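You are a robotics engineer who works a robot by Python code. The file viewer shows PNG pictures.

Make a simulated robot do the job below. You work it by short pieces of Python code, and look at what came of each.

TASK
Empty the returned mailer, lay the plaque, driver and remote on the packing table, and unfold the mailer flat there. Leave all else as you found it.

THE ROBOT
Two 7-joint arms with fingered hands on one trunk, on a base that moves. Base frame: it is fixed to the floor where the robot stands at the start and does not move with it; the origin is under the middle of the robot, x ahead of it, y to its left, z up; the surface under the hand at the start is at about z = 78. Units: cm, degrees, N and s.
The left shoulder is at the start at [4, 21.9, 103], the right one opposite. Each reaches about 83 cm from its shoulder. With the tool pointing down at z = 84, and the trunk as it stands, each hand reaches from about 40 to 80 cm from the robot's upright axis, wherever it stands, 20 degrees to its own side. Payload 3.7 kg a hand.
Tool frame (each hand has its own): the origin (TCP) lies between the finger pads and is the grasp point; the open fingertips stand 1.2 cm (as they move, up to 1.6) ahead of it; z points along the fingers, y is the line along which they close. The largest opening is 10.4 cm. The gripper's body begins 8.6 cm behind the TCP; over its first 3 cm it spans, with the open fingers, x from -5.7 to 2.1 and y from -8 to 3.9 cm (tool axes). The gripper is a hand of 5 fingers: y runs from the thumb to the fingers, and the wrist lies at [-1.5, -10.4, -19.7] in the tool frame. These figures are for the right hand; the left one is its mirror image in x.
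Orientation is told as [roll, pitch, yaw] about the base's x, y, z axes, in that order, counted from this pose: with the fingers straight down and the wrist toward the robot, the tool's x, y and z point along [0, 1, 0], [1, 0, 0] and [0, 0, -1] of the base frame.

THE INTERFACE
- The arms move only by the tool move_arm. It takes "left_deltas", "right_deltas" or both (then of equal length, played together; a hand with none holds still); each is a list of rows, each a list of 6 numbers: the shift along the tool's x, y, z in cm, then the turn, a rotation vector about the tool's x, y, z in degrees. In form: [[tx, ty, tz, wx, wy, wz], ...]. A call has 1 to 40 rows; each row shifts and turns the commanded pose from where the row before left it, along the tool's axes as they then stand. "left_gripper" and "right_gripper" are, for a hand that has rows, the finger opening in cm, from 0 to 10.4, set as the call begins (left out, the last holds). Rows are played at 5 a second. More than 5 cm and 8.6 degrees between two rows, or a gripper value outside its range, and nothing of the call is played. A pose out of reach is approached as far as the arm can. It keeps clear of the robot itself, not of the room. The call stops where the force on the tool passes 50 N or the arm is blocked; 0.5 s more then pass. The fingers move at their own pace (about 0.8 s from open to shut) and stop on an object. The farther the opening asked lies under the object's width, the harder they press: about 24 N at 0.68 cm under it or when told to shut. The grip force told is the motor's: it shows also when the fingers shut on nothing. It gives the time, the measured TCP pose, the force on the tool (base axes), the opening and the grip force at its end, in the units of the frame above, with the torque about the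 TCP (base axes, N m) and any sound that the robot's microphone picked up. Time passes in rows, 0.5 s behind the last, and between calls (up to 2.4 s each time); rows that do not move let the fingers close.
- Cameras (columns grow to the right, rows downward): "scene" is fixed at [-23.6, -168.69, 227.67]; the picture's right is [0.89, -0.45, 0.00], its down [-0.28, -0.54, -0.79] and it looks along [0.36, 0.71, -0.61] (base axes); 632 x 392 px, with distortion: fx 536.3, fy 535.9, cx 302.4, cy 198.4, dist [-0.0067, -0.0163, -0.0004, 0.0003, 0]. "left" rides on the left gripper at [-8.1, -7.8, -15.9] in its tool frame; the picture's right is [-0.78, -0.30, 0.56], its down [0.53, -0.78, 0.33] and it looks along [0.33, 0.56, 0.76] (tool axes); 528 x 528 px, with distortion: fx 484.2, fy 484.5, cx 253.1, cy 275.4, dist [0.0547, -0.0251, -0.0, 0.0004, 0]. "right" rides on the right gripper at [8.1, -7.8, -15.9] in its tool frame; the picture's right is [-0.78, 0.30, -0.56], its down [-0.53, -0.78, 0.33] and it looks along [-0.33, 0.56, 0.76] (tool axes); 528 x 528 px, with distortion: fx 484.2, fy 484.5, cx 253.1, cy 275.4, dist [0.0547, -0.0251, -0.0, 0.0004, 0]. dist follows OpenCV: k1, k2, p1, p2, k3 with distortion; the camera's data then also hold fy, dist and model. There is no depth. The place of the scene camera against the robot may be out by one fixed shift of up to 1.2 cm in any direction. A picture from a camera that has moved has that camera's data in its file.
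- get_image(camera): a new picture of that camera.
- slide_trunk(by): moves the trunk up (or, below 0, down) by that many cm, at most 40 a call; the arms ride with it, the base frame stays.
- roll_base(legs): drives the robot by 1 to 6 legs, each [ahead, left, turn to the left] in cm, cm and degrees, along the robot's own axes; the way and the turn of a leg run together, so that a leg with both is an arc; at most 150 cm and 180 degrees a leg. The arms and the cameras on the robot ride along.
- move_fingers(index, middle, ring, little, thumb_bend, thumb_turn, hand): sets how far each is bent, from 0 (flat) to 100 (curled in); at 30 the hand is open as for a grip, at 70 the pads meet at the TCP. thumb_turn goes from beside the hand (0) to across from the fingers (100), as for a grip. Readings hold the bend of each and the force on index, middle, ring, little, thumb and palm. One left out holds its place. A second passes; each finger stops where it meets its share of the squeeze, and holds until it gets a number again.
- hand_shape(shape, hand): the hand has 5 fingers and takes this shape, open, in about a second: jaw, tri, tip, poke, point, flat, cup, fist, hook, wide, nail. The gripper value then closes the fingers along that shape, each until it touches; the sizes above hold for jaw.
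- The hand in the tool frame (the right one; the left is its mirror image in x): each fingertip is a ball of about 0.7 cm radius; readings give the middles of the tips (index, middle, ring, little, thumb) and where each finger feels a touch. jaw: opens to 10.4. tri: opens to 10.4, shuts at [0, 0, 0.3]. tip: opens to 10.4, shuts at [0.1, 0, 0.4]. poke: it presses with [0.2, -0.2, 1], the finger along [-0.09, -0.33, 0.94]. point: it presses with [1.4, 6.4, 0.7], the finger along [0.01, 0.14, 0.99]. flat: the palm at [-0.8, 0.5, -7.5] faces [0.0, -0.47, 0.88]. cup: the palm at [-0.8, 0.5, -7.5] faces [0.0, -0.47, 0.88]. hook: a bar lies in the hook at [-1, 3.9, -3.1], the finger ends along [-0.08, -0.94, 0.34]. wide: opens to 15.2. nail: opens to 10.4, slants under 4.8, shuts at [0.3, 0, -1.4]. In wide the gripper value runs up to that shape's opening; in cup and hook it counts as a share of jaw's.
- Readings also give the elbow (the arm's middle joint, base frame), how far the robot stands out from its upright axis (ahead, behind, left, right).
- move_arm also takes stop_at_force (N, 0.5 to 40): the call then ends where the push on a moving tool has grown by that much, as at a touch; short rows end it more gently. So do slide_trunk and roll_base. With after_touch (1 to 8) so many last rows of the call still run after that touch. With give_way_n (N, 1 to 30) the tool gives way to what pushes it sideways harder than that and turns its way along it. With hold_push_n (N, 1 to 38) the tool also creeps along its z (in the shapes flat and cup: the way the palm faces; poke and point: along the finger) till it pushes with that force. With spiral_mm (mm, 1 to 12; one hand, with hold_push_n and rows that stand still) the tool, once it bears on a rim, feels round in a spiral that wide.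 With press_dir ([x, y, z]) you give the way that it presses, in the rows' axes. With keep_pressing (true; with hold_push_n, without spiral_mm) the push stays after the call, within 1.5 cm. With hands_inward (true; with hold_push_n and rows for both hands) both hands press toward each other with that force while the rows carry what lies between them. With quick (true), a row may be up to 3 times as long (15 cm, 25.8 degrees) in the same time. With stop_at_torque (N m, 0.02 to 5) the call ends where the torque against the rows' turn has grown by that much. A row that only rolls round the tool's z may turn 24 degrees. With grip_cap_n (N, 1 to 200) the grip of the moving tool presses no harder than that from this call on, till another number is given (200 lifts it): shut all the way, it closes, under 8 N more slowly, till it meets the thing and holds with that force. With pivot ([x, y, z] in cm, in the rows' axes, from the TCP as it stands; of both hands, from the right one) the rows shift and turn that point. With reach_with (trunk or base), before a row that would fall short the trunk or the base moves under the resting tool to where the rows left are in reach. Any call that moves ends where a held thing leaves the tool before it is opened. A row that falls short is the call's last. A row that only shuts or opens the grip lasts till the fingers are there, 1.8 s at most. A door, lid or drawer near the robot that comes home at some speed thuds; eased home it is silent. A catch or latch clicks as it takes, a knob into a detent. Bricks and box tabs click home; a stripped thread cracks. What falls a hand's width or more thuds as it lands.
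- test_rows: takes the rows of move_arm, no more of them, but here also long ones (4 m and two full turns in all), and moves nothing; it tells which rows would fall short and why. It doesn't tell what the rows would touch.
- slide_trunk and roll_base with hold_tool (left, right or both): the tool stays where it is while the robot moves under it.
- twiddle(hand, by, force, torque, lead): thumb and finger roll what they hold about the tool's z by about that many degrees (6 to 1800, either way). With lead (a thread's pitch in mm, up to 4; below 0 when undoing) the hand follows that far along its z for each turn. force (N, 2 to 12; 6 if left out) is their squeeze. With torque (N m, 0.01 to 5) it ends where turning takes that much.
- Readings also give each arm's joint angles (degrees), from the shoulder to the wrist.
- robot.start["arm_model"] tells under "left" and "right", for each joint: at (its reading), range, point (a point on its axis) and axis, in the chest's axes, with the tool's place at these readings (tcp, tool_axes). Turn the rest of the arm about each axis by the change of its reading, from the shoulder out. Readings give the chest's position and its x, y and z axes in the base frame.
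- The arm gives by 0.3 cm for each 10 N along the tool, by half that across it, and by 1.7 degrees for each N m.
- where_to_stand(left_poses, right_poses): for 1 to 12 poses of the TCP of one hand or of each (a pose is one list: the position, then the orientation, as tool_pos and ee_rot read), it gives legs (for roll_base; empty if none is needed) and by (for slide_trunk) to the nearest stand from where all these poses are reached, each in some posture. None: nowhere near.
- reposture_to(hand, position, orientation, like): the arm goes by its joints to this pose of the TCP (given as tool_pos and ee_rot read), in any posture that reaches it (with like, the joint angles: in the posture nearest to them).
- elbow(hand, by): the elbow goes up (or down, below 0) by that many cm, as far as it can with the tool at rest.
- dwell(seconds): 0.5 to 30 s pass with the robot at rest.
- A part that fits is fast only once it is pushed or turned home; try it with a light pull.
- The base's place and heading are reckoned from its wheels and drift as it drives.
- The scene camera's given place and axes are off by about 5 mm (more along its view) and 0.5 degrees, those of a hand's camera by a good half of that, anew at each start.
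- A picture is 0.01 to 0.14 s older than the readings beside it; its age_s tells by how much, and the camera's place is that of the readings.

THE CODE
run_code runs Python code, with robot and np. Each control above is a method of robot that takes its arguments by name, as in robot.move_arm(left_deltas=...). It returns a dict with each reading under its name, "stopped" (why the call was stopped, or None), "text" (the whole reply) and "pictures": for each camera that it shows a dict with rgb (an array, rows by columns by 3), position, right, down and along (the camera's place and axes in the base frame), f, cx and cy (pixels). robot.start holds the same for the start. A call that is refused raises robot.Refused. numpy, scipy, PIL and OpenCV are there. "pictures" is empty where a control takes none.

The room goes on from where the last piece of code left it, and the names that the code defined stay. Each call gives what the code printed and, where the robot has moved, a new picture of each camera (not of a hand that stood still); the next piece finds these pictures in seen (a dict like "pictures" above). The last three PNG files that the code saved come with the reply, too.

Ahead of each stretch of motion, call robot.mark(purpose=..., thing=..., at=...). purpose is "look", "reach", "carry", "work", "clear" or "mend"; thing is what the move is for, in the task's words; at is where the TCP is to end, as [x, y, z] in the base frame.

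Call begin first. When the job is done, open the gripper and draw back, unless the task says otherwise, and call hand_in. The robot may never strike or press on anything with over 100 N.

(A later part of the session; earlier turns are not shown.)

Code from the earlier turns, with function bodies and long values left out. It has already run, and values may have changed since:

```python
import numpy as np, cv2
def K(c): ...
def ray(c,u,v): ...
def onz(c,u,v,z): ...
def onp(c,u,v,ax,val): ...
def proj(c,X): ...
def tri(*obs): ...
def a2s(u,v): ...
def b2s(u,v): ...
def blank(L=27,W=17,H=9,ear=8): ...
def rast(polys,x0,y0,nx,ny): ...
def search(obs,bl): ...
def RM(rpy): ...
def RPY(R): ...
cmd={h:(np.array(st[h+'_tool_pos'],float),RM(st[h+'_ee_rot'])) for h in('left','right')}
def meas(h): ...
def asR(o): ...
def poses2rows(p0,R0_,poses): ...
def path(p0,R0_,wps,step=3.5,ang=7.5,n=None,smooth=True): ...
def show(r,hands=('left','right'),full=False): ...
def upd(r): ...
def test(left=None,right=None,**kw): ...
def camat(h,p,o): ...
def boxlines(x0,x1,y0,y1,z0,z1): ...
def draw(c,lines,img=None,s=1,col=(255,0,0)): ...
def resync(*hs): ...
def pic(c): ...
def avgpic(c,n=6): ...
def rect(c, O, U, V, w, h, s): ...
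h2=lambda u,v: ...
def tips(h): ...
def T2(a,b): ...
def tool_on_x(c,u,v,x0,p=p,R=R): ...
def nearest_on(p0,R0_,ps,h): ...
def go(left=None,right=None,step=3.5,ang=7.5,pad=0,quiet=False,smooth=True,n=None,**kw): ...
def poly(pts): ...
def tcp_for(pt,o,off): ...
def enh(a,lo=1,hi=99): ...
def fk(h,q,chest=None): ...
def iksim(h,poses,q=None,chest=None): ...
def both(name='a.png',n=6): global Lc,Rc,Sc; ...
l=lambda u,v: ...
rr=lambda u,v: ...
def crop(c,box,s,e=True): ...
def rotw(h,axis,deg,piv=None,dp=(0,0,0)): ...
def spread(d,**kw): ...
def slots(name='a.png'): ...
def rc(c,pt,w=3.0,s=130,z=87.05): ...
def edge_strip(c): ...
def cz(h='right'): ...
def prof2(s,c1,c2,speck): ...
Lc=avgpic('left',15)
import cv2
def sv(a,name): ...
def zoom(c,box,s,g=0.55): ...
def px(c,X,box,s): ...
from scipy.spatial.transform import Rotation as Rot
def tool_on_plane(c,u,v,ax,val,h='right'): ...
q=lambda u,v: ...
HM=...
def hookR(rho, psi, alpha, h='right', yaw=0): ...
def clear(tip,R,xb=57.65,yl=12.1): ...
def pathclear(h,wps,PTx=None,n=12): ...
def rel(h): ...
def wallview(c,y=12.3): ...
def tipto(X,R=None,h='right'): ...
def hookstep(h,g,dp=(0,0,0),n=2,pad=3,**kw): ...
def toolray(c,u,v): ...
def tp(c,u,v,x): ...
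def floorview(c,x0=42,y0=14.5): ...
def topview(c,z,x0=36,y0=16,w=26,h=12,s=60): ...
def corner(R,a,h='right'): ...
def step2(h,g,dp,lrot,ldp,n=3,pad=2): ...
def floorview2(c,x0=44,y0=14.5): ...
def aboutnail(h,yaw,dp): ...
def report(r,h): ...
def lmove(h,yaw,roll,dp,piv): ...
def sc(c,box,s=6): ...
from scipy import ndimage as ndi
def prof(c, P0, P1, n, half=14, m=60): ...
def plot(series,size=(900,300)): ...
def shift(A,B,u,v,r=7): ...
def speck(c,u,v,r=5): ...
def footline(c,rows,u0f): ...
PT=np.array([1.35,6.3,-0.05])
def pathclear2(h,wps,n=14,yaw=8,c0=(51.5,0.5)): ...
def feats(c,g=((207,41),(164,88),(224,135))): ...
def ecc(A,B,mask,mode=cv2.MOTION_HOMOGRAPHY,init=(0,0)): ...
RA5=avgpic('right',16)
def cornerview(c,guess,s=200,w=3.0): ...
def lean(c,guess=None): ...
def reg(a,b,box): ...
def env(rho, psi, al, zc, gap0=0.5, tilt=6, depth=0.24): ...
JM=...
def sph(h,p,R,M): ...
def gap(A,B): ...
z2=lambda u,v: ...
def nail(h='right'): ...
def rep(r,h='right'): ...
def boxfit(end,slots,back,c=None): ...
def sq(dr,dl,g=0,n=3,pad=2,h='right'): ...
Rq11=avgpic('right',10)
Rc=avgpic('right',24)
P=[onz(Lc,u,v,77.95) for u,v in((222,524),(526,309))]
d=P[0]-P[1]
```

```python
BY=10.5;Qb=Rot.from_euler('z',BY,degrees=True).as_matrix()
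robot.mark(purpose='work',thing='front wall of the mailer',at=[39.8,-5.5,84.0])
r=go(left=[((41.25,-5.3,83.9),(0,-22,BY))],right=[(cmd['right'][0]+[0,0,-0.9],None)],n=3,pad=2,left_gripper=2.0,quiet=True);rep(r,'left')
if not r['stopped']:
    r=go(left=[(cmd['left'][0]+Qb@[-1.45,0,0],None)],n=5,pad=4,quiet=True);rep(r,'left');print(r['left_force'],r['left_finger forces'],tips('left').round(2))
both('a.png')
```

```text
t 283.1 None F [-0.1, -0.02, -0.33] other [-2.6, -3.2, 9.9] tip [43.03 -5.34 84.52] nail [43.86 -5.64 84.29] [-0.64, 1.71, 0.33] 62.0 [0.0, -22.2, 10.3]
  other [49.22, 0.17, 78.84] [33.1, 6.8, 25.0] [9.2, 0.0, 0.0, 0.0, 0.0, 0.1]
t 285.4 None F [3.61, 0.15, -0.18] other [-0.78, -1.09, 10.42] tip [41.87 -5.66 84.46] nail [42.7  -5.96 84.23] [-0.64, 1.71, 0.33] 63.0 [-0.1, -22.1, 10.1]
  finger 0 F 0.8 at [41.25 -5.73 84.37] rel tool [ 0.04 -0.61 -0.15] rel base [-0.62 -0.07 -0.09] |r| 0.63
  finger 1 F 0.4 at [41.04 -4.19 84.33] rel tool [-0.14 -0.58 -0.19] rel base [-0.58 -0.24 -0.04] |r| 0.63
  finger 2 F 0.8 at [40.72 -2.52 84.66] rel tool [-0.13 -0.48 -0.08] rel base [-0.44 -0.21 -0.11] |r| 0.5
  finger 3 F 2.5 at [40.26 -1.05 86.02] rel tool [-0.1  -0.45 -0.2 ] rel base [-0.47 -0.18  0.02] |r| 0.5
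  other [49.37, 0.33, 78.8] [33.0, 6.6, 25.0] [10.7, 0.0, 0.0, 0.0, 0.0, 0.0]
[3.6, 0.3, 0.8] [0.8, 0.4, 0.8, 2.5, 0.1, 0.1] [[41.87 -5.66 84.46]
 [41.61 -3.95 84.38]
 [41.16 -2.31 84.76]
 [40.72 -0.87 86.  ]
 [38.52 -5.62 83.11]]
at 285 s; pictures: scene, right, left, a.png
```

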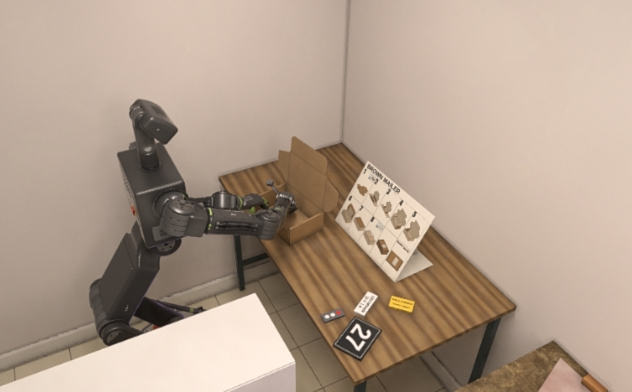

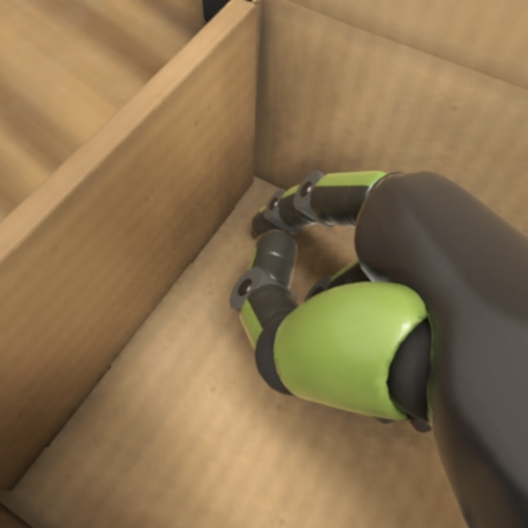

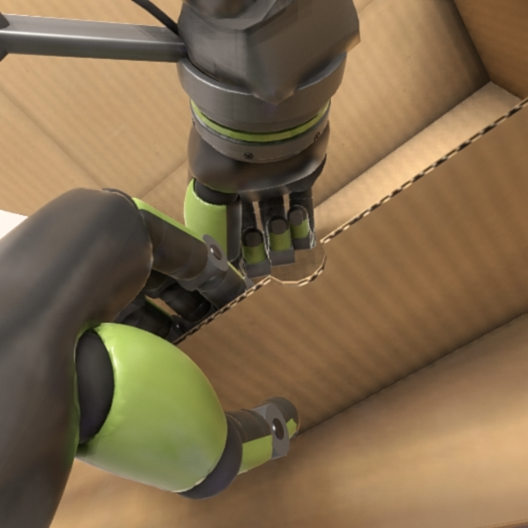

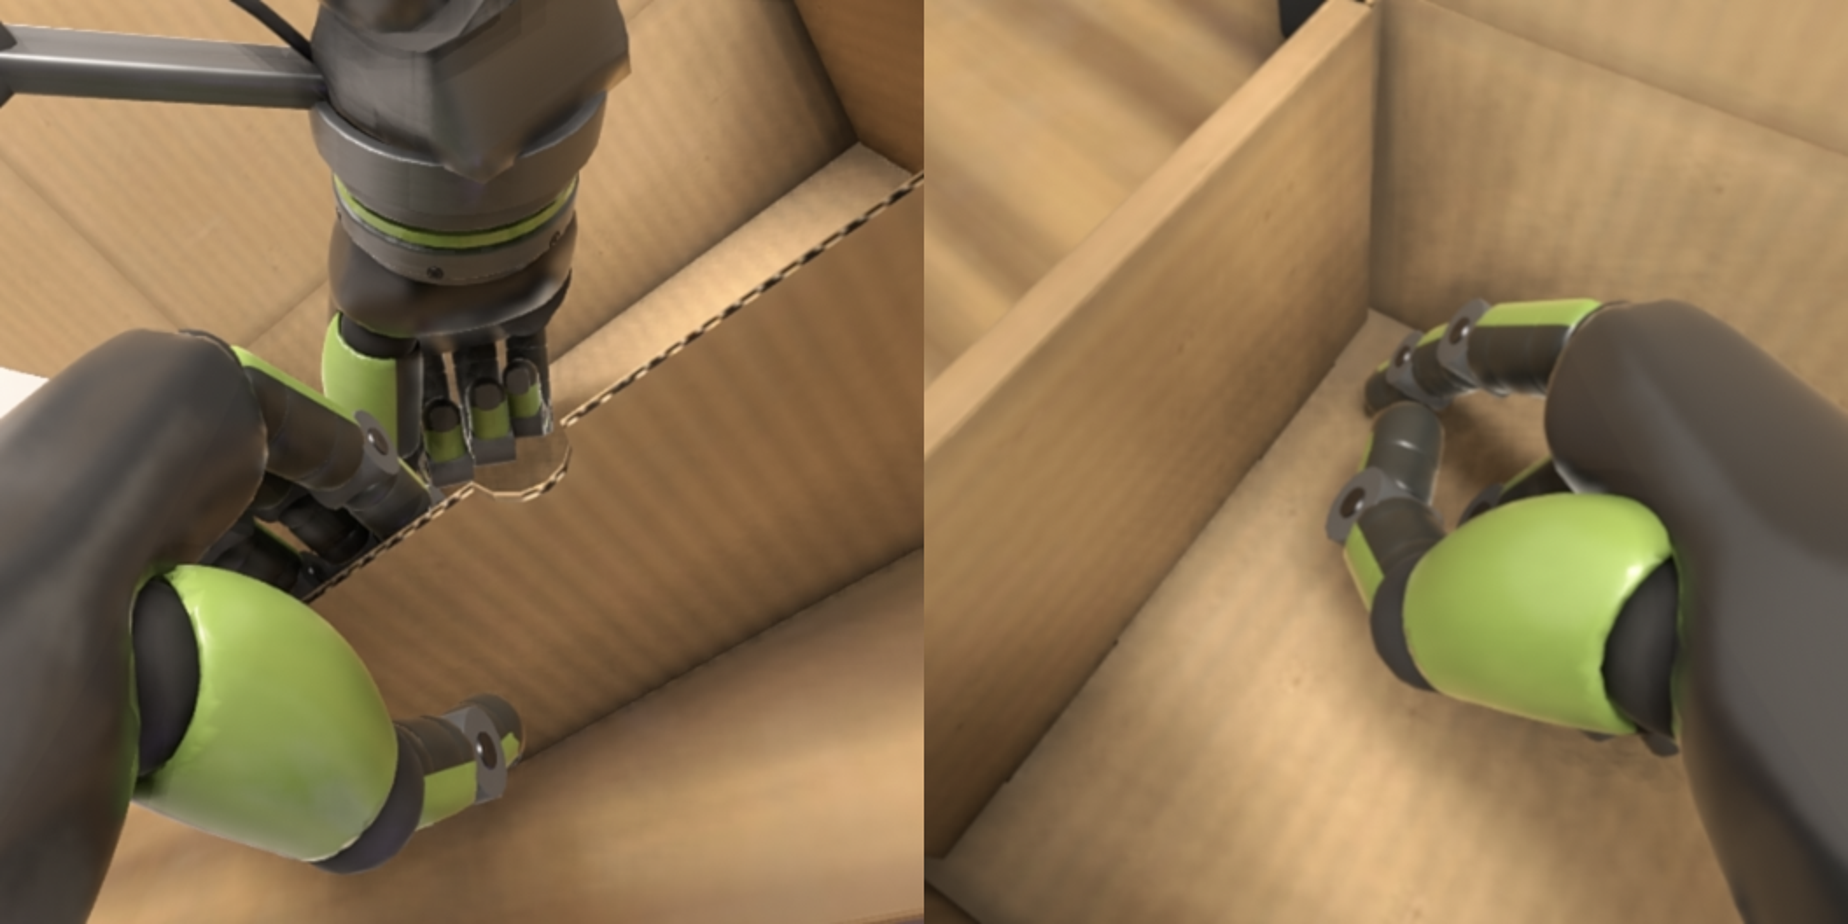

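```python
def wallang(c,top,foot):
    F=[onz(c,u,v,77.97) for u,v in foot];d=(F[0]-F[1])/np.linalg.norm(F[0]-F[1]);n=np.array([d[1],-d[0],0])
    T=onz(c,*top,87.05);return round(float(np.degrees(np.arctan2(-(T-F[0])@n,9.08))),1)
print('tilt out',wallang(Lc,l(740,305),[l(530,755),l(915,550)]))
r=go(left=[(cmd['left'][0]+Qb@[-0.3,0,0],None)],n=2,pad=4,quiet=True);rep(r,'left')
r=robot.dwell(seconds=2);upd(r);rep(r,'left')
```

```text
tilt out 6.2
t 287.1 None F [6.76, 1.99, -0.99] other [-1.61, -1.51, 12.5] tip [41.54 -5.59 84.5 ] nail [42.37 -5.89 84.27] [-0.64, 1.71, 0.33] 62.0 [-0.2, -22.0, 10.1]
  finger 0 F 1.1 at [40.92 -5.68 84.43] rel tool [ 0.02 -0.61 -0.17] rel base [-0.62 -0.09 -0.07] |r| 0.63
  finger 1 F 1.0 at [40.64 -4.01 84.44] rel tool [-0.01 -0.6  -0.27] rel base [-0.65 -0.12  0.03] |r| 0.66
  finger 2 F 1.0 at [40.3  -2.46 84.74] rel tool [-0.06 -0.62 -0.19] rel base [-0.63 -0.17 -0.06] |r| 0.65
  finger 3 F 4.0 at [39.99 -0.87 86.02] rel tool [-0.05 -0.33 -0.11] rel base [-0.33 -0.11 -0.02] |r| 0.35
  other [49.35, 0.33, 78.83] [33.0, 6.5, 25.0] [12.4, 0.0, 0.0, 0.1, 0.1, 0.0]
t 289.1 None F [7.54, 2.25, -0.8] other [-2.98, -2.52, 12.84] tip [41.56 -5.59 84.51] nail [42.39 -5.89 84.28] [-0.64, 1.71, 0.33] 62.0 [-0.2, -22.0, 10.1]
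  finger 0 F 0.8 at [41.06 -5.69 84.4 ] rel tool [-0.01 -0.52 -0.09] rel base [-0.51 -0.1  -0.11] |r| 0.53
  finger 1 F 0.8 at [40.66 -4.01 84.42] rel tool [-0.01 -0.61 -0.25] rel base [-0.65 -0.12  0.  ] |r| 0.66
  finger 2 F 1.3 at [40.39 -2.43 84.68] rel tool [-0.15 -0.51 -0.12] rel base [-0.48 -0.24 -0.08] |r| 0.54
  finger 3 F 5.2 at [39.95 -0.84 86.06] rel tool [-0.01 -0.37 -0.16] rel base [-0.4  -0.08  0.01] |r| 0.4
  other [49.34, 0.49, 79.01] [33.2, 6.5, 25.2] [12.8, 0.1, 0.0, 0.1, 0.0, 0.0]
at 289 s; pictures: scene, right
```

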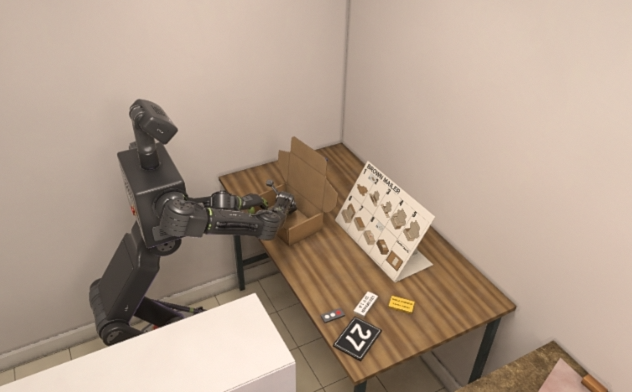

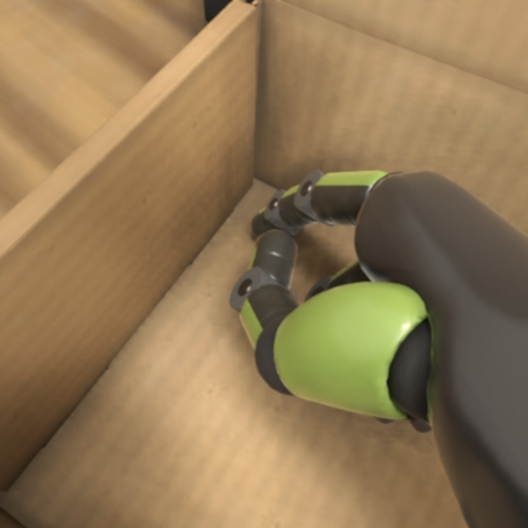

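```python
def edgefit(c,p0,p1,dark=True,w=6):
    g=cv2.GaussianBlur(np.asarray(c['rgb'],np.float32).mean(2),(0,0),.8);p0=np.array(p0,float);p1=np.array(p1,float)
    d=(p1-p0)/np.linalg.norm(p1-p0);n=np.array([-d[1],d[0]]);out=[]
    for a,b in((0,.4),(.6,1)):
        s=np.linspace(-w,w,121);ts=np.linspace(a,b,60);Q=p0+np.outer(ts,p1-p0)
        pr=np.mean([ndi.map_coordinates(g,[q[1]+s*n[1],q[0]+s*n[0]],order=1) for q in Q],0)
        k=np.argmax(np.abs(np.gradient(pr))) if dark is None else np.argmin(pr);out.append(Q.mean(0)+s[k]*n)
    return out
Lp=Lc;Ln=avgpic('left',10)
def tilt(c,top,foot):
    F=[onz(c,*q,77.97) for q in edgefit(c,*foot,dark=None)];d=(F[0]-F[1])/np.linalg.norm(F[0]-F[1]);n=np.array([d[1],-d[0],0])
    T=[onz(c,*q,87.05) for q in edgefit(c,*top,dark=None,w=4)]
    print('yaw',round(np.degrees(np.arctan2(-d[0],d[1])),1),'tilt out',[round(float(np.degrees(np.arctan2(-(t-F[0])@n,9.08))),1) for t in T],F[0].round(2))
tilt(Lp,[(330,236),(524,100)],[(310,428),(524,314)])
tilt(Ln,[(330,236),(524,100)],[(310,428),(524,314)])
tilt(seen['left'],[(330,236),(524,100)],[(310,428),(524,314)])
sv(np.hstack([Lp['rgb'],Ln['rgb']]),'a.png')
```

```text
yaw 11.1 tilt out [5.2, 5.1] [41.09 -5.9  77.97]
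yaw 10.6 tilt out [4.8, 4.8] [40.92 -5.91 77.97]
yaw 10.6 tilt out [4.8, 4.8] [40.92 -5.91 77.97]
at 289 s; pictures: a.png
```

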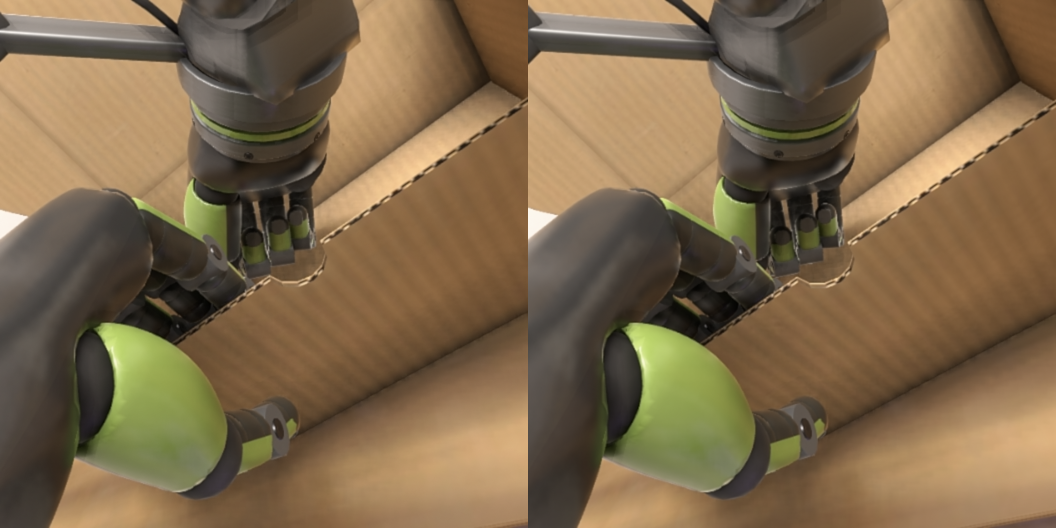

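```python
p=meas('left')[0];print(p,cmd['left'][0],tips('left')[4].round(2))
tgt=np.array([p[0],cmd['left'][0][1],cmd['left'][0][2]])+Qb@[2.3,0,0]
r=go(left=[(tgt-Qb@[0.4,0,0],None,0.8),(tgt,None,0.2)],pad=5,quiet=True,smooth=False);rep(r,'left');print(tips('left')[4].round(2))
Ln=avgpic('left',10);sv(Ln['rgb'],'a.png')
```

```text
[39.77 -5.26 84.17] [39.53 -5.62 83.9 ] [38.21 -5.55 83.16]
t 291.6 None F [-1.16, -0.88, -0.16] other [0.35, 1.09, 9.14] tip [43.74 -5.39 84.34] nail [44.57 -5.69 84.11] [-0.64, 1.71, 0.33] 62.0 [-0.1, -22.2, 10.3]
  finger 4 F 1.4 at [41.03 -5.29 83.11] rel tool [0.   0.71 0.19] rel base [0.72 0.13 0.09] |r| 0.73
  other [49.43, 0.37, 78.71] [33.0, 6.6, 25.0] [9.3, 0.1, 0.1, 0.0, 0.0, 0.1]
[40.31 -5.42 83.02]
at 292 s; pictures: scene, right, left, a.png
```

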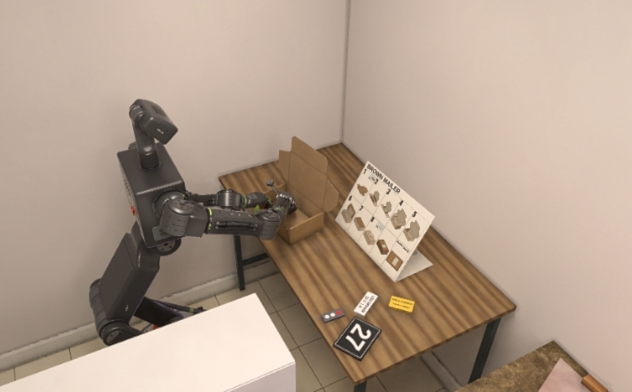

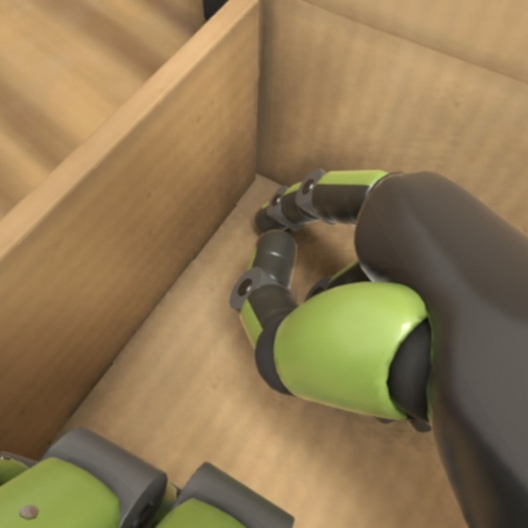

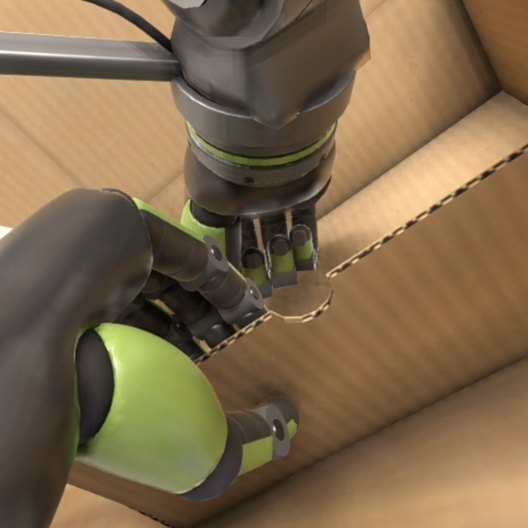

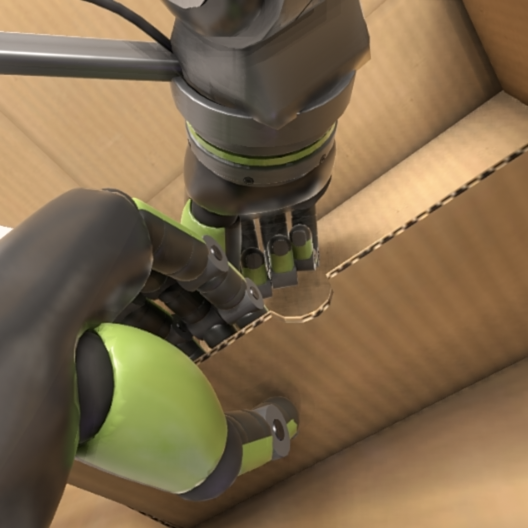

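```python
tilt(Ln,[(335,272),(524,147)],[(310,468),(524,359)])
r=go(left=[(cmd['left'][0]+Qb@[0.28,0,0],None)],n=2,pad=6,quiet=True);rep(r,'left');print(tips('left')[4].round(2))
Ln=avgpic('left',10);tilt(Ln,[(335,274),(524,149)],[(310,473),(524,364)]);sv(Ln['rgb'],'a.png')
```

```text
yaw 11.2 tilt out [4.3, 4.1] [41.3  -5.48 77.97]
t 293.7 None F [-3.96, -1.6, 0.56] other [3.01, 1.46, 9.05] tip [44.01 -5.43 84.39] nail [44.83 -5.73 84.16] [-0.64, 1.71, 0.33] 62.0 [-0.1, -22.0, 10.3]
  finger 4 F 4.4 at [41.18 -5.33 83.18] rel tool [0.02 0.62 0.13] rel base [0.61 0.13 0.11] |r| 0.63
  other [49.56, 0.3, 78.82] [33.0, 6.6, 24.7] [10.1, 0.0, 0.0, 0.0, 0.1, 0.1]
[40.57 -5.46 83.07]
yaw 11.8 tilt out [4.5, 4.6] [41.48 -5.41 77.97]
at 294 s; pictures: scene, right, a.png
```

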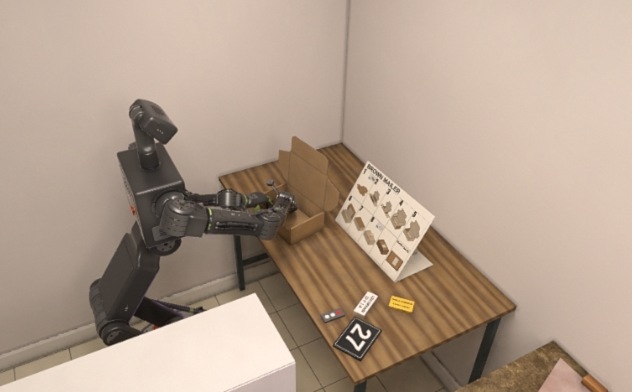

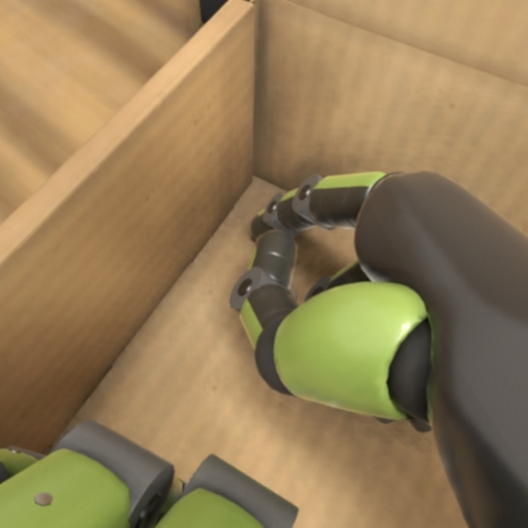

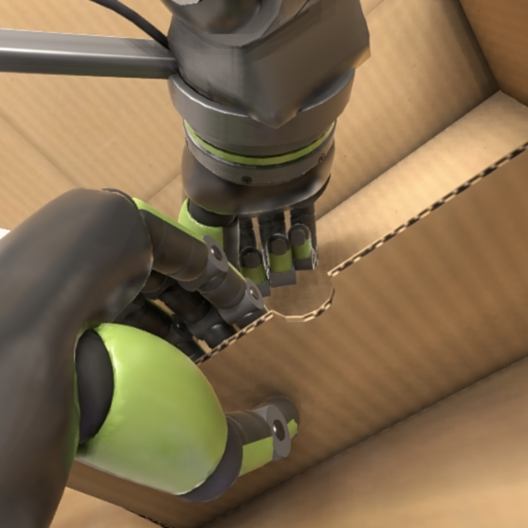

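```python
BY=11.0;Qb=Rot.from_euler('z',BY,degrees=True).as_matrix()
robot.mark(purpose='reach',thing='front wall of the mailer',at=[41.6,-6.8,83.6])
r=go(left=[((41.6,-6.8,83.6),(0,-22,BY))],n=2,quiet=True)
if not r['stopped']:
    r=robot.move_arm(left_deltas=[[0]*6]*2,left_gripper=0);upd(r);rep(r,'left')
Rc=avgpic('right',10);sv(zoom(Rc,(190,130,330,270),7,0.7),'b.png')
for rho,psi,al in((38,25,2),(36,22,0),(40,25,0),(38,28,3)):
    R,tip,c,m,out=env(rho,psi,al,80.8,gap0=0.45,tilt=5.5);print(rho,psi,al,c.round(2),m,round(out['dip'][1],2))
```

```text
t 296.1 None F [0.6, 0.64, 0.03] other [1.75, -0.03, 10.82] tip [42.45 -7.65 83.5 ] nail [43.29 -7.94 83.27] [-1.26, 0.41, 0.44] 70.0 [0.2, -22.0, 10.9]
  finger 0 F 16.5 at [42.1  -7.69 83.51] rel tool [ 0.03 -0.33 -0.14] rel base [-0.36 -0.04  0.01] |r| 0.36
  finger 1 F 5.0 at [41.54 -5.57 83.58] rel tool [ 0.   -0.53 -0.14] rel base [-0.53 -0.1  -0.07] |r| 0.55
  finger 2 F 3.0 at [41.18 -3.85 83.93] rel tool [ 0.03 -0.56 -0.22] rel base [-0.6  -0.09 -0.01] |r| 0.6
  finger 3 F 3.0 at [40.77 -2.38 85.15] rel tool [ 0.01 -0.53 -0.09] rel base [-0.52 -0.09 -0.12] |r| 0.54
  finger 4 F 25.9 at [41.68 -6.74 83.33] rel tool [0.01 0.53 0.07] rel base [0.51 0.11 0.13] |r| 0.53
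  other [49.55, 0.28, 78.81] [33.0, 6.5, 24.7] [11.1, 0.0, 0.0, 0.0, 0.0, 0.0]
38 25 2 [ 0.33  0.85 -0.07] {'floor': ('lD', 1.5), 'back': ('dip', 0.37), 'left': ('tip', -0.04), 'front': ('wrist', 3.07), 'right': ('wrist', 3.45)} 0.37
36 22 0 [ 0.34  0.84 -0.12] {'floor': ('rP', 1.91), 'back': ('dip', 0.32), 'left': ('tip', -0.05), 'front': ('wrist', 4.41), 'right': ('wrist', 4.97)} 0.32
40 25 0 [ 0.31  0.85 -0.05] {'floor': ('lD', 1.24), 'back': ('lM', 0.12), 'left': ('tip', -0.04), 'front': ('wrist', 3.3), 'right': ('wrist', 2.71)} 0.27
38 28 3 [ 0.31  0.86 -0.06] {'floor': ('lD', 1.38), 'back': ('lM', 0.32), 'left': ('tip', -0.03), 'front': ('wrist', 2.74), 'right': ('wrist', 2.83)} 0.38
at 296 s; pictures: scene, left, b.png
```

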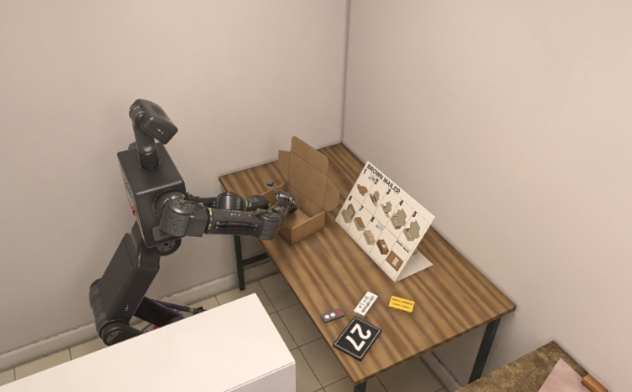

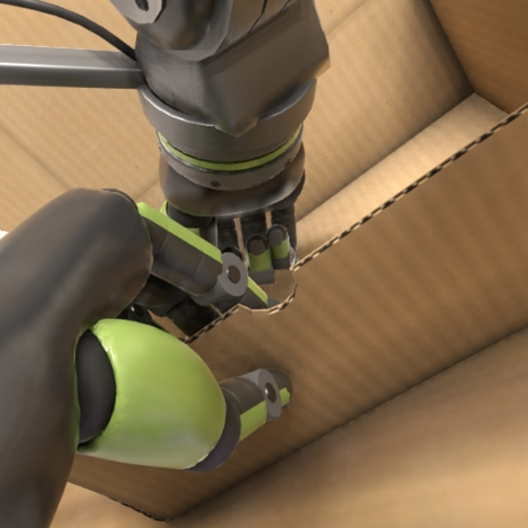

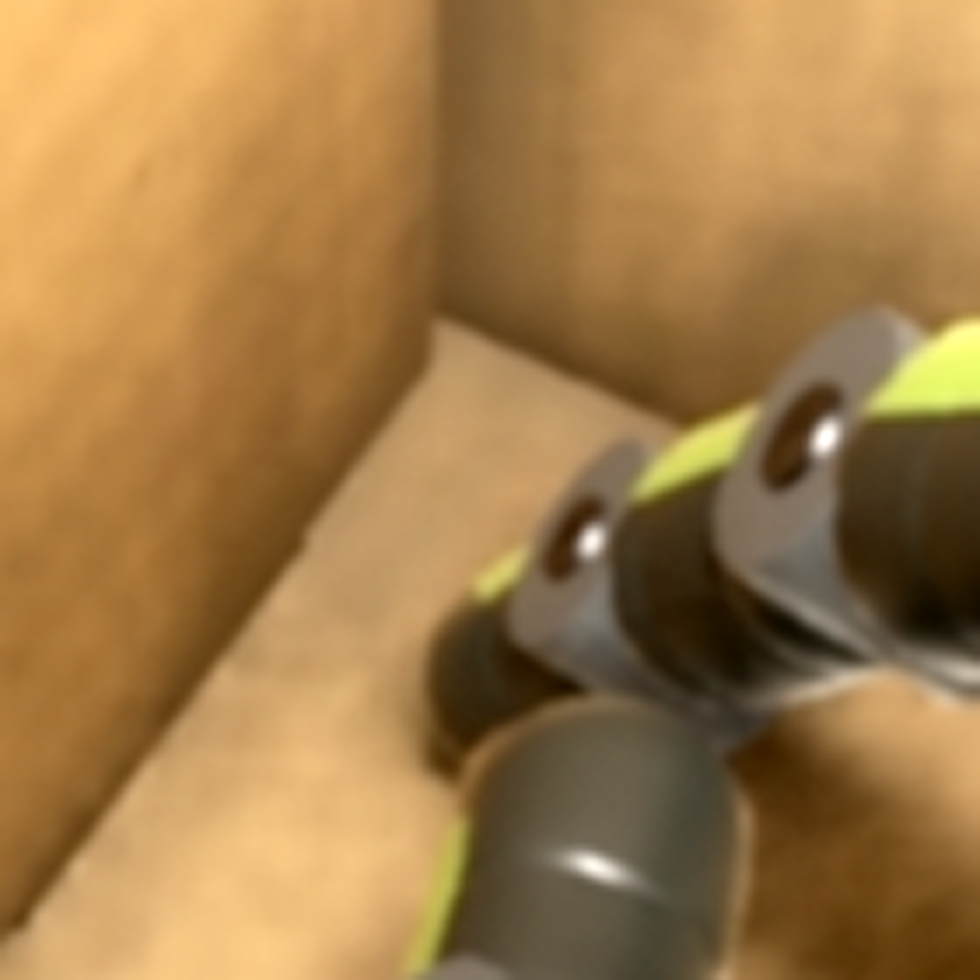

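```python
z3=lambda u,v:(190+(u+.5)/7-.5,130+(v+.5)/7-.5)
E,yw=boxfit(z3(428,372),[z3(305,540),z3(25,925)],[z3(438,317),z3(690,430)])
BE=np.array([E[0]-0.5,E[1]-0.45,0])
R,tip,c,m,out=env(38,25,2,80.8,gap0=0.45,tilt=5.5);Rh=Qb@R;tipH=BE+Qb@tip;print(tipH.round(2),RPY(Rh))
pre=tipH+Qb@[0.05,-0.5,0]
B=sph('left',*meas('left'),JM);print(gap(sph('right',*tipto(pre,Rh),HM),B))
robot.mark(purpose='reach',thing="mailer's left inner wall",at=[float(v) for v in (tipH-Rh@PT).round(1)])
r=go(left=[(cmd['left'][0]+[0,0,-1.7],None)],right=[tipto(pre+Qb@[-1.5,-0.8,0.1],Qb@hookR(36,20,3))+(1.5,),tipto(pre,Rh)+(0.8,)],pad=2,quiet=True);rep(r)
Rc=avgpic('right',8);sv(zoom(Rc,(200,150,340,290),7,0.7),'b.png')
```

```text
end [56.87  6.8  78.27] yaw 12.6 slots [[55.21, 6.44], [51.71, 5.66]] back [[57.29, 7.09], [57.75, 5.08]]
[56.17  5.7  80.87] [33.11 -9.91 34.74]
[(-0.1, 'cam', 'iM'), (2.6, 'cam', 'iP'), (2.7, 'cam', 'back')]
t 298.7 None F [-0.01, 0.14, -0.07] other [-4.37, 0.64, 22.08] tip [55.93  5.36 80.97] nail [56.09  6.25 80.9 ] [1.48, 6.26, 0.06] 29.0 [32.9, -9.9, 34.7]
  other [41.55, -6.77, 83.35] [-0.5, -23.0, 10.6] [12.3, 7.5, 4.5, 3.5, 29.9, 0.1]
at 299 s; pictures: scene, right, left, b.png
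```

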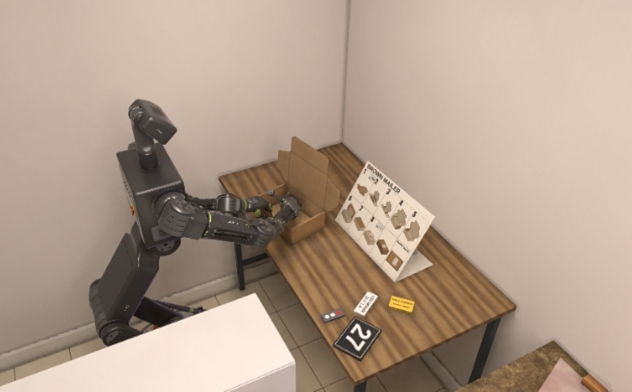

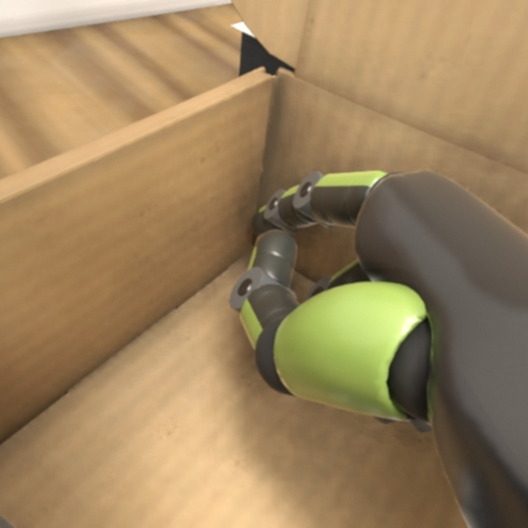

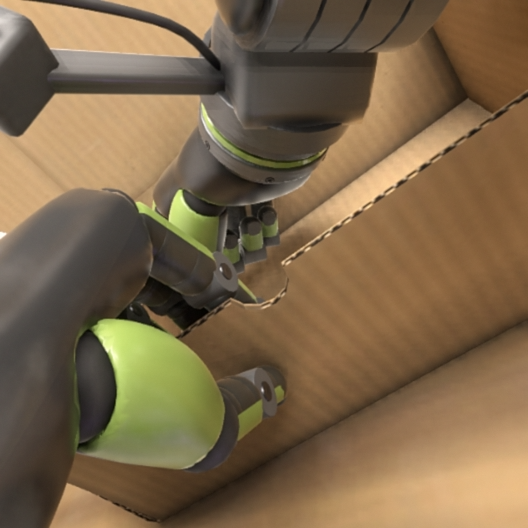

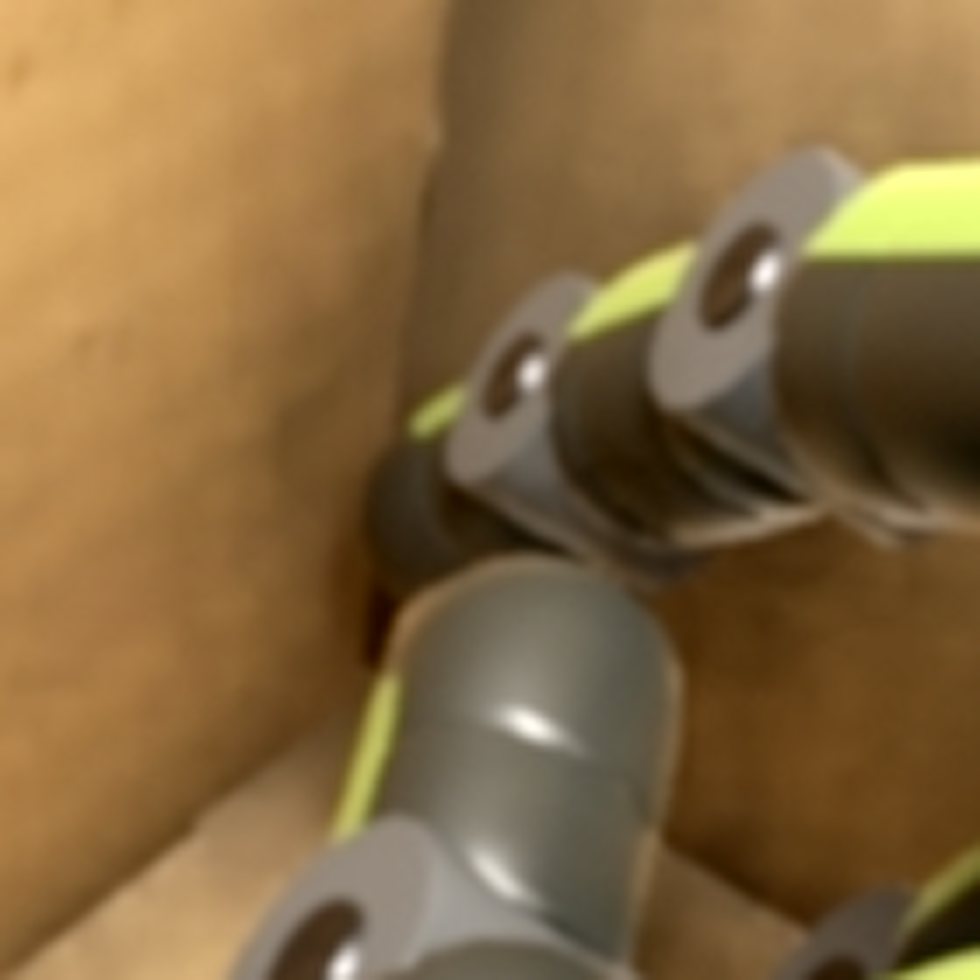

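```python
p0=cmd['right'][0]
r=go(right=[(p0+Qb@[0.3,0.2,0],None,0.25),(p0+Qb@[0.35,0.85,0],None,0.3)],pad=2,quiet=True,smooth=False);rep(r);print((Qb.T@np.array(r['right_mean force'])).round(1))
Rc=avgpic('right',8);sv(zoom(Rc,(200,150,340,290),7,0.7),'b.png')
```

```text
t 299.9 None F [-0.08, -2.88, 0.39] other [-2.96, 1.08, 22.02] tip [56.36  5.87 81.03] nail [56.53  6.77 80.96] [1.32, 6.21, 0.03] 29.0 [32.9, -10.1, 34.4]
  finger 0 F 2.7 at [56.42  6.81 80.98] rel tool [0.54 0.56 0.53] rel base [ 0.06  0.94 -0.05] |r| 0.94
  other [41.67, -6.69, 83.4] [-0.4, -23.0, 10.6] [12.6, 7.5, 4.6, 3.3, 28.6, 0.1]
[-0.6 -2.8  0.4]
at 300 s; pictures: scene, right, b.png
```

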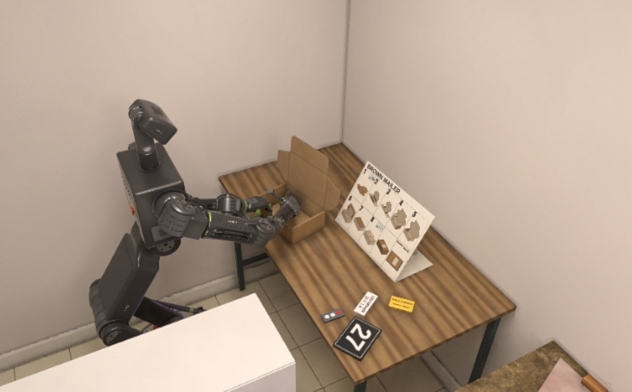

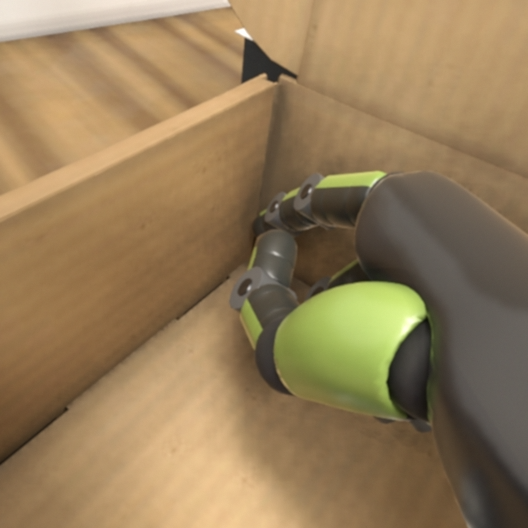

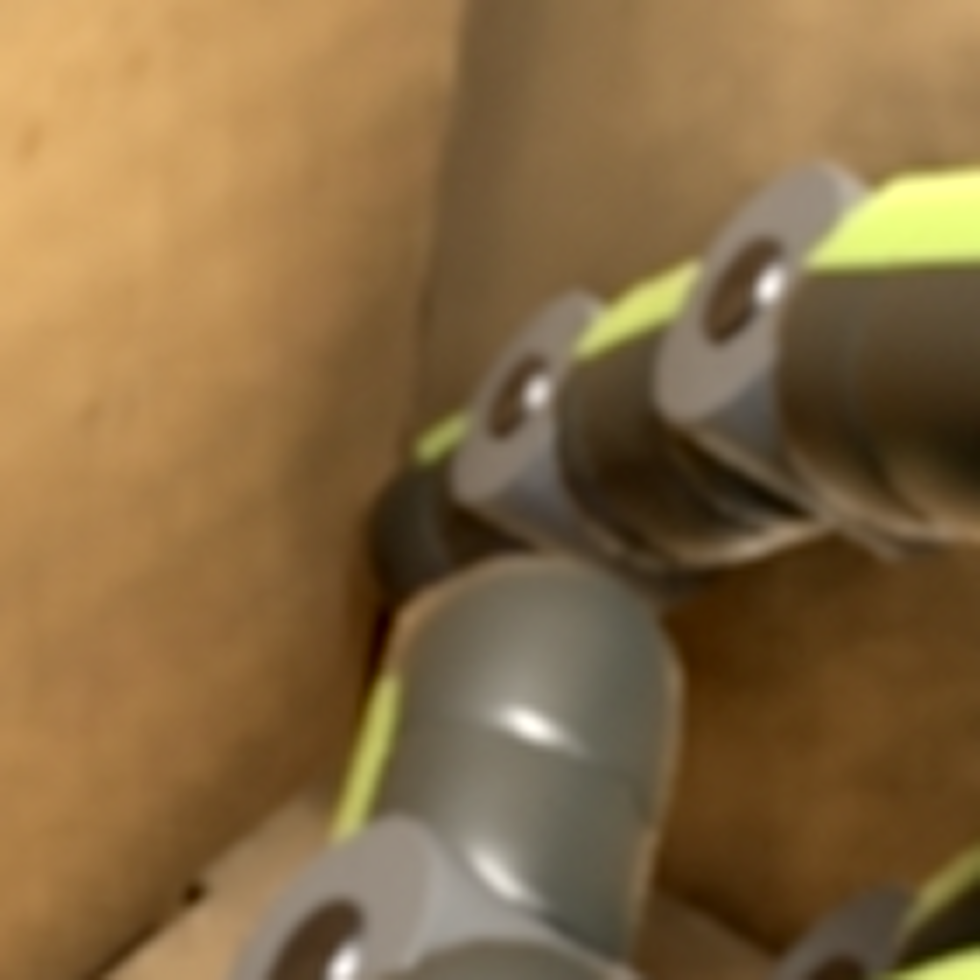

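```python
p0=cmd['right'][0]
r=go(right=[(p0+Qb@[0.45,-0.2,0],None,0.25),(p0+Qb@[0.45,0.25,0],None,0.25)],pad=2,quiet=True,smooth=False);rep(r);print((Qb.T@np.array(r['right_mean force'])).round(1))
Rc=avgpic('right',8);sv(zoom(Rc,(200,150,340,290),7,0.7),'b.png')
```

```text
t 301.6 None F [-3.87, -5.0, 3.02] other [0.14, 1.47, 20.64] tip [56.35  6.16 80.88] nail [56.52  7.06 80.82] [1.27, 5.95, 0.15] 31.0 [33.0, -10.5, 34.7]
  finger 0 F 8.7 at [56.78  6.51 81.08] rel tool [ 0.09  0.58 -0.06] rel base [0.43 0.35 0.2 ] |r| 0.59
  other [41.7, -6.67, 83.38] [-0.5, -23.1, 10.8] [13.1, 7.7, 4.7, 3.6, 27.0, 0.0]
[-4.8 -4.2  3. ]
at 302 s; pictures: scene, right, b.png
```

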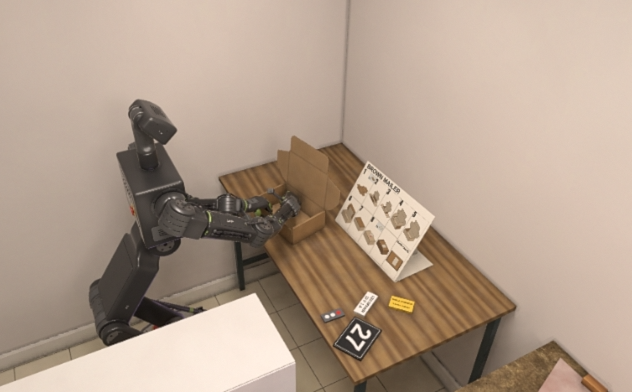

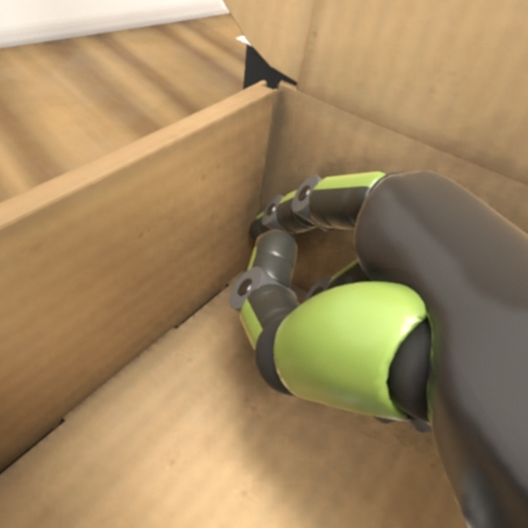

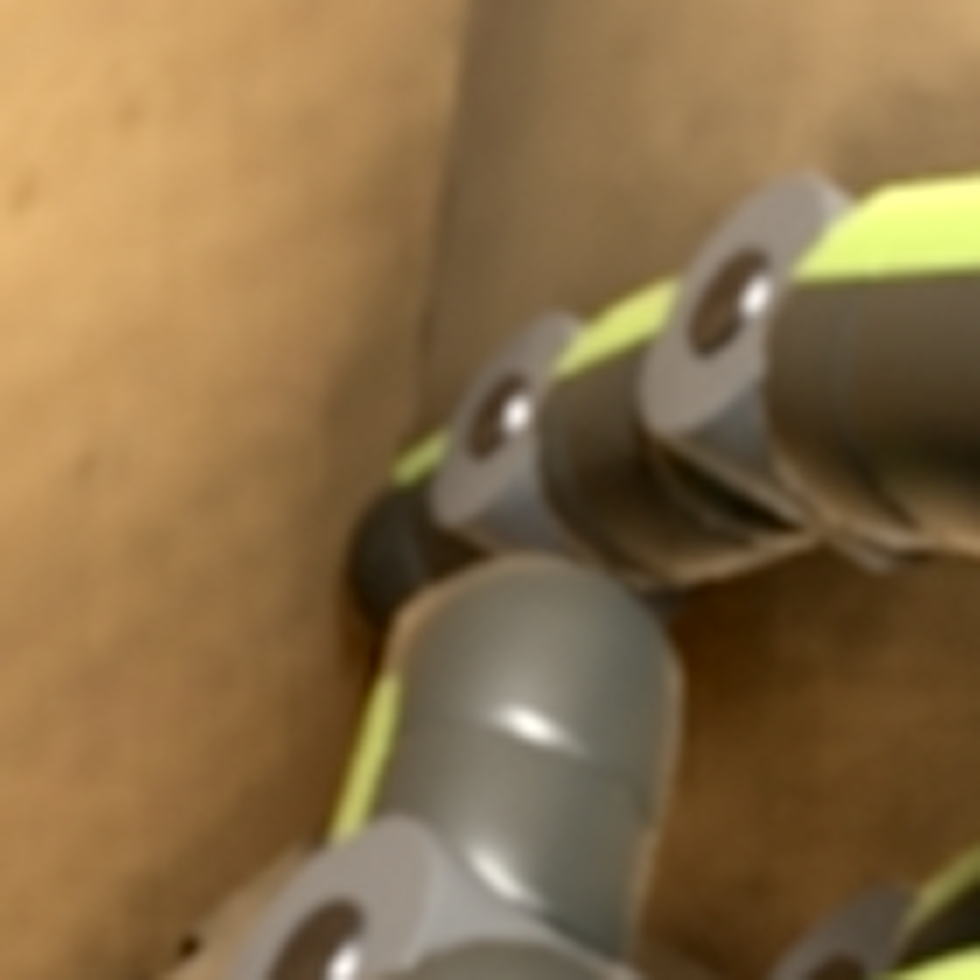

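```python
def camfor(c,pose_now,pose):
    (p0,R0_),(p1,R1_)=pose_now,pose;Q=R1_@R0_.T;o=dict(c)
    o['position']=p1+Q@(np.array(c['position'])-p0)
    for k in('right','down','along'): o[k]=Q@np.array(c[k])
    return o
RAa=asR((32.9,-10.1,34.4));pAa=np.array([56.36,5.87,81.03])-RAa@np.array([1.32,6.21,0.03])
cA=camfor(Rc,meas('right'),(pAa,RAa))
def depth(c,d1,d2,tip):
    a=onz(c,*d1,78.2);b=onz(c,*d2,78.2);d=(a-b)/np.linalg.norm(a-b);n=np.array([-d[1],d[0],0])
    print('yaw',np.degrees(np.arctan2(d[1],d[0])).round(1),'tip from slot: along',((tip-a)@d).round(2),'across',((tip-a)@n).round(2))
depth(cA,z2(195,890),(67,407),np.array([56.36,5.87,81.03]))
depth(Rc,z2(188,945),(62,420),tips('right')[0])
```

```text
yaw 13.1 tip from slot: along 1.12 across -1.15
yaw 13.5 tip from slot: along 1.31 across -0.93
at 302 s; pictures: none, as the robot has not moved
```

```python
BY=11.8;Qb=Rot.from_euler('z',BY,degrees=True).as_matrix()
robot.mark(purpose='work',thing="pull the mailer's left inner wall out of its slots",at=[49.5,0.0,78.8])
r=sq((-0.75,0.05,0.12),(0.4,0.0,0),g=4,n=4)
Rc=avgpic('right',8);sv(zoom(Rc,(40,170,300,440),4,0.7),'b.png')
```

```text
t 303.4 None F [0.82, -0.41, -0.15] other [-6.42, -0.09, 21.43] tip [56.32  6.33 81.29] nail [56.46  7.23 81.18] [1.45, 6.76, -0.29] 25.0 [32.6, -6.7, 36.3]
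  finger 0 F 3.2 at [56.4   7.15 81.16] rel tool [0.42 0.53 0.49] rel base [ 0.08  0.82 -0.12] |r| 0.84
  other [41.85, -6.61, 83.34] [-0.5, -22.9, 10.9] [12.6, 6.7, 3.7, 2.4, 30.1, 0.0]
  in box frame [ 0.7 -0.6 -0.2]
at 303 s; pictures: scene, right, b.png
```

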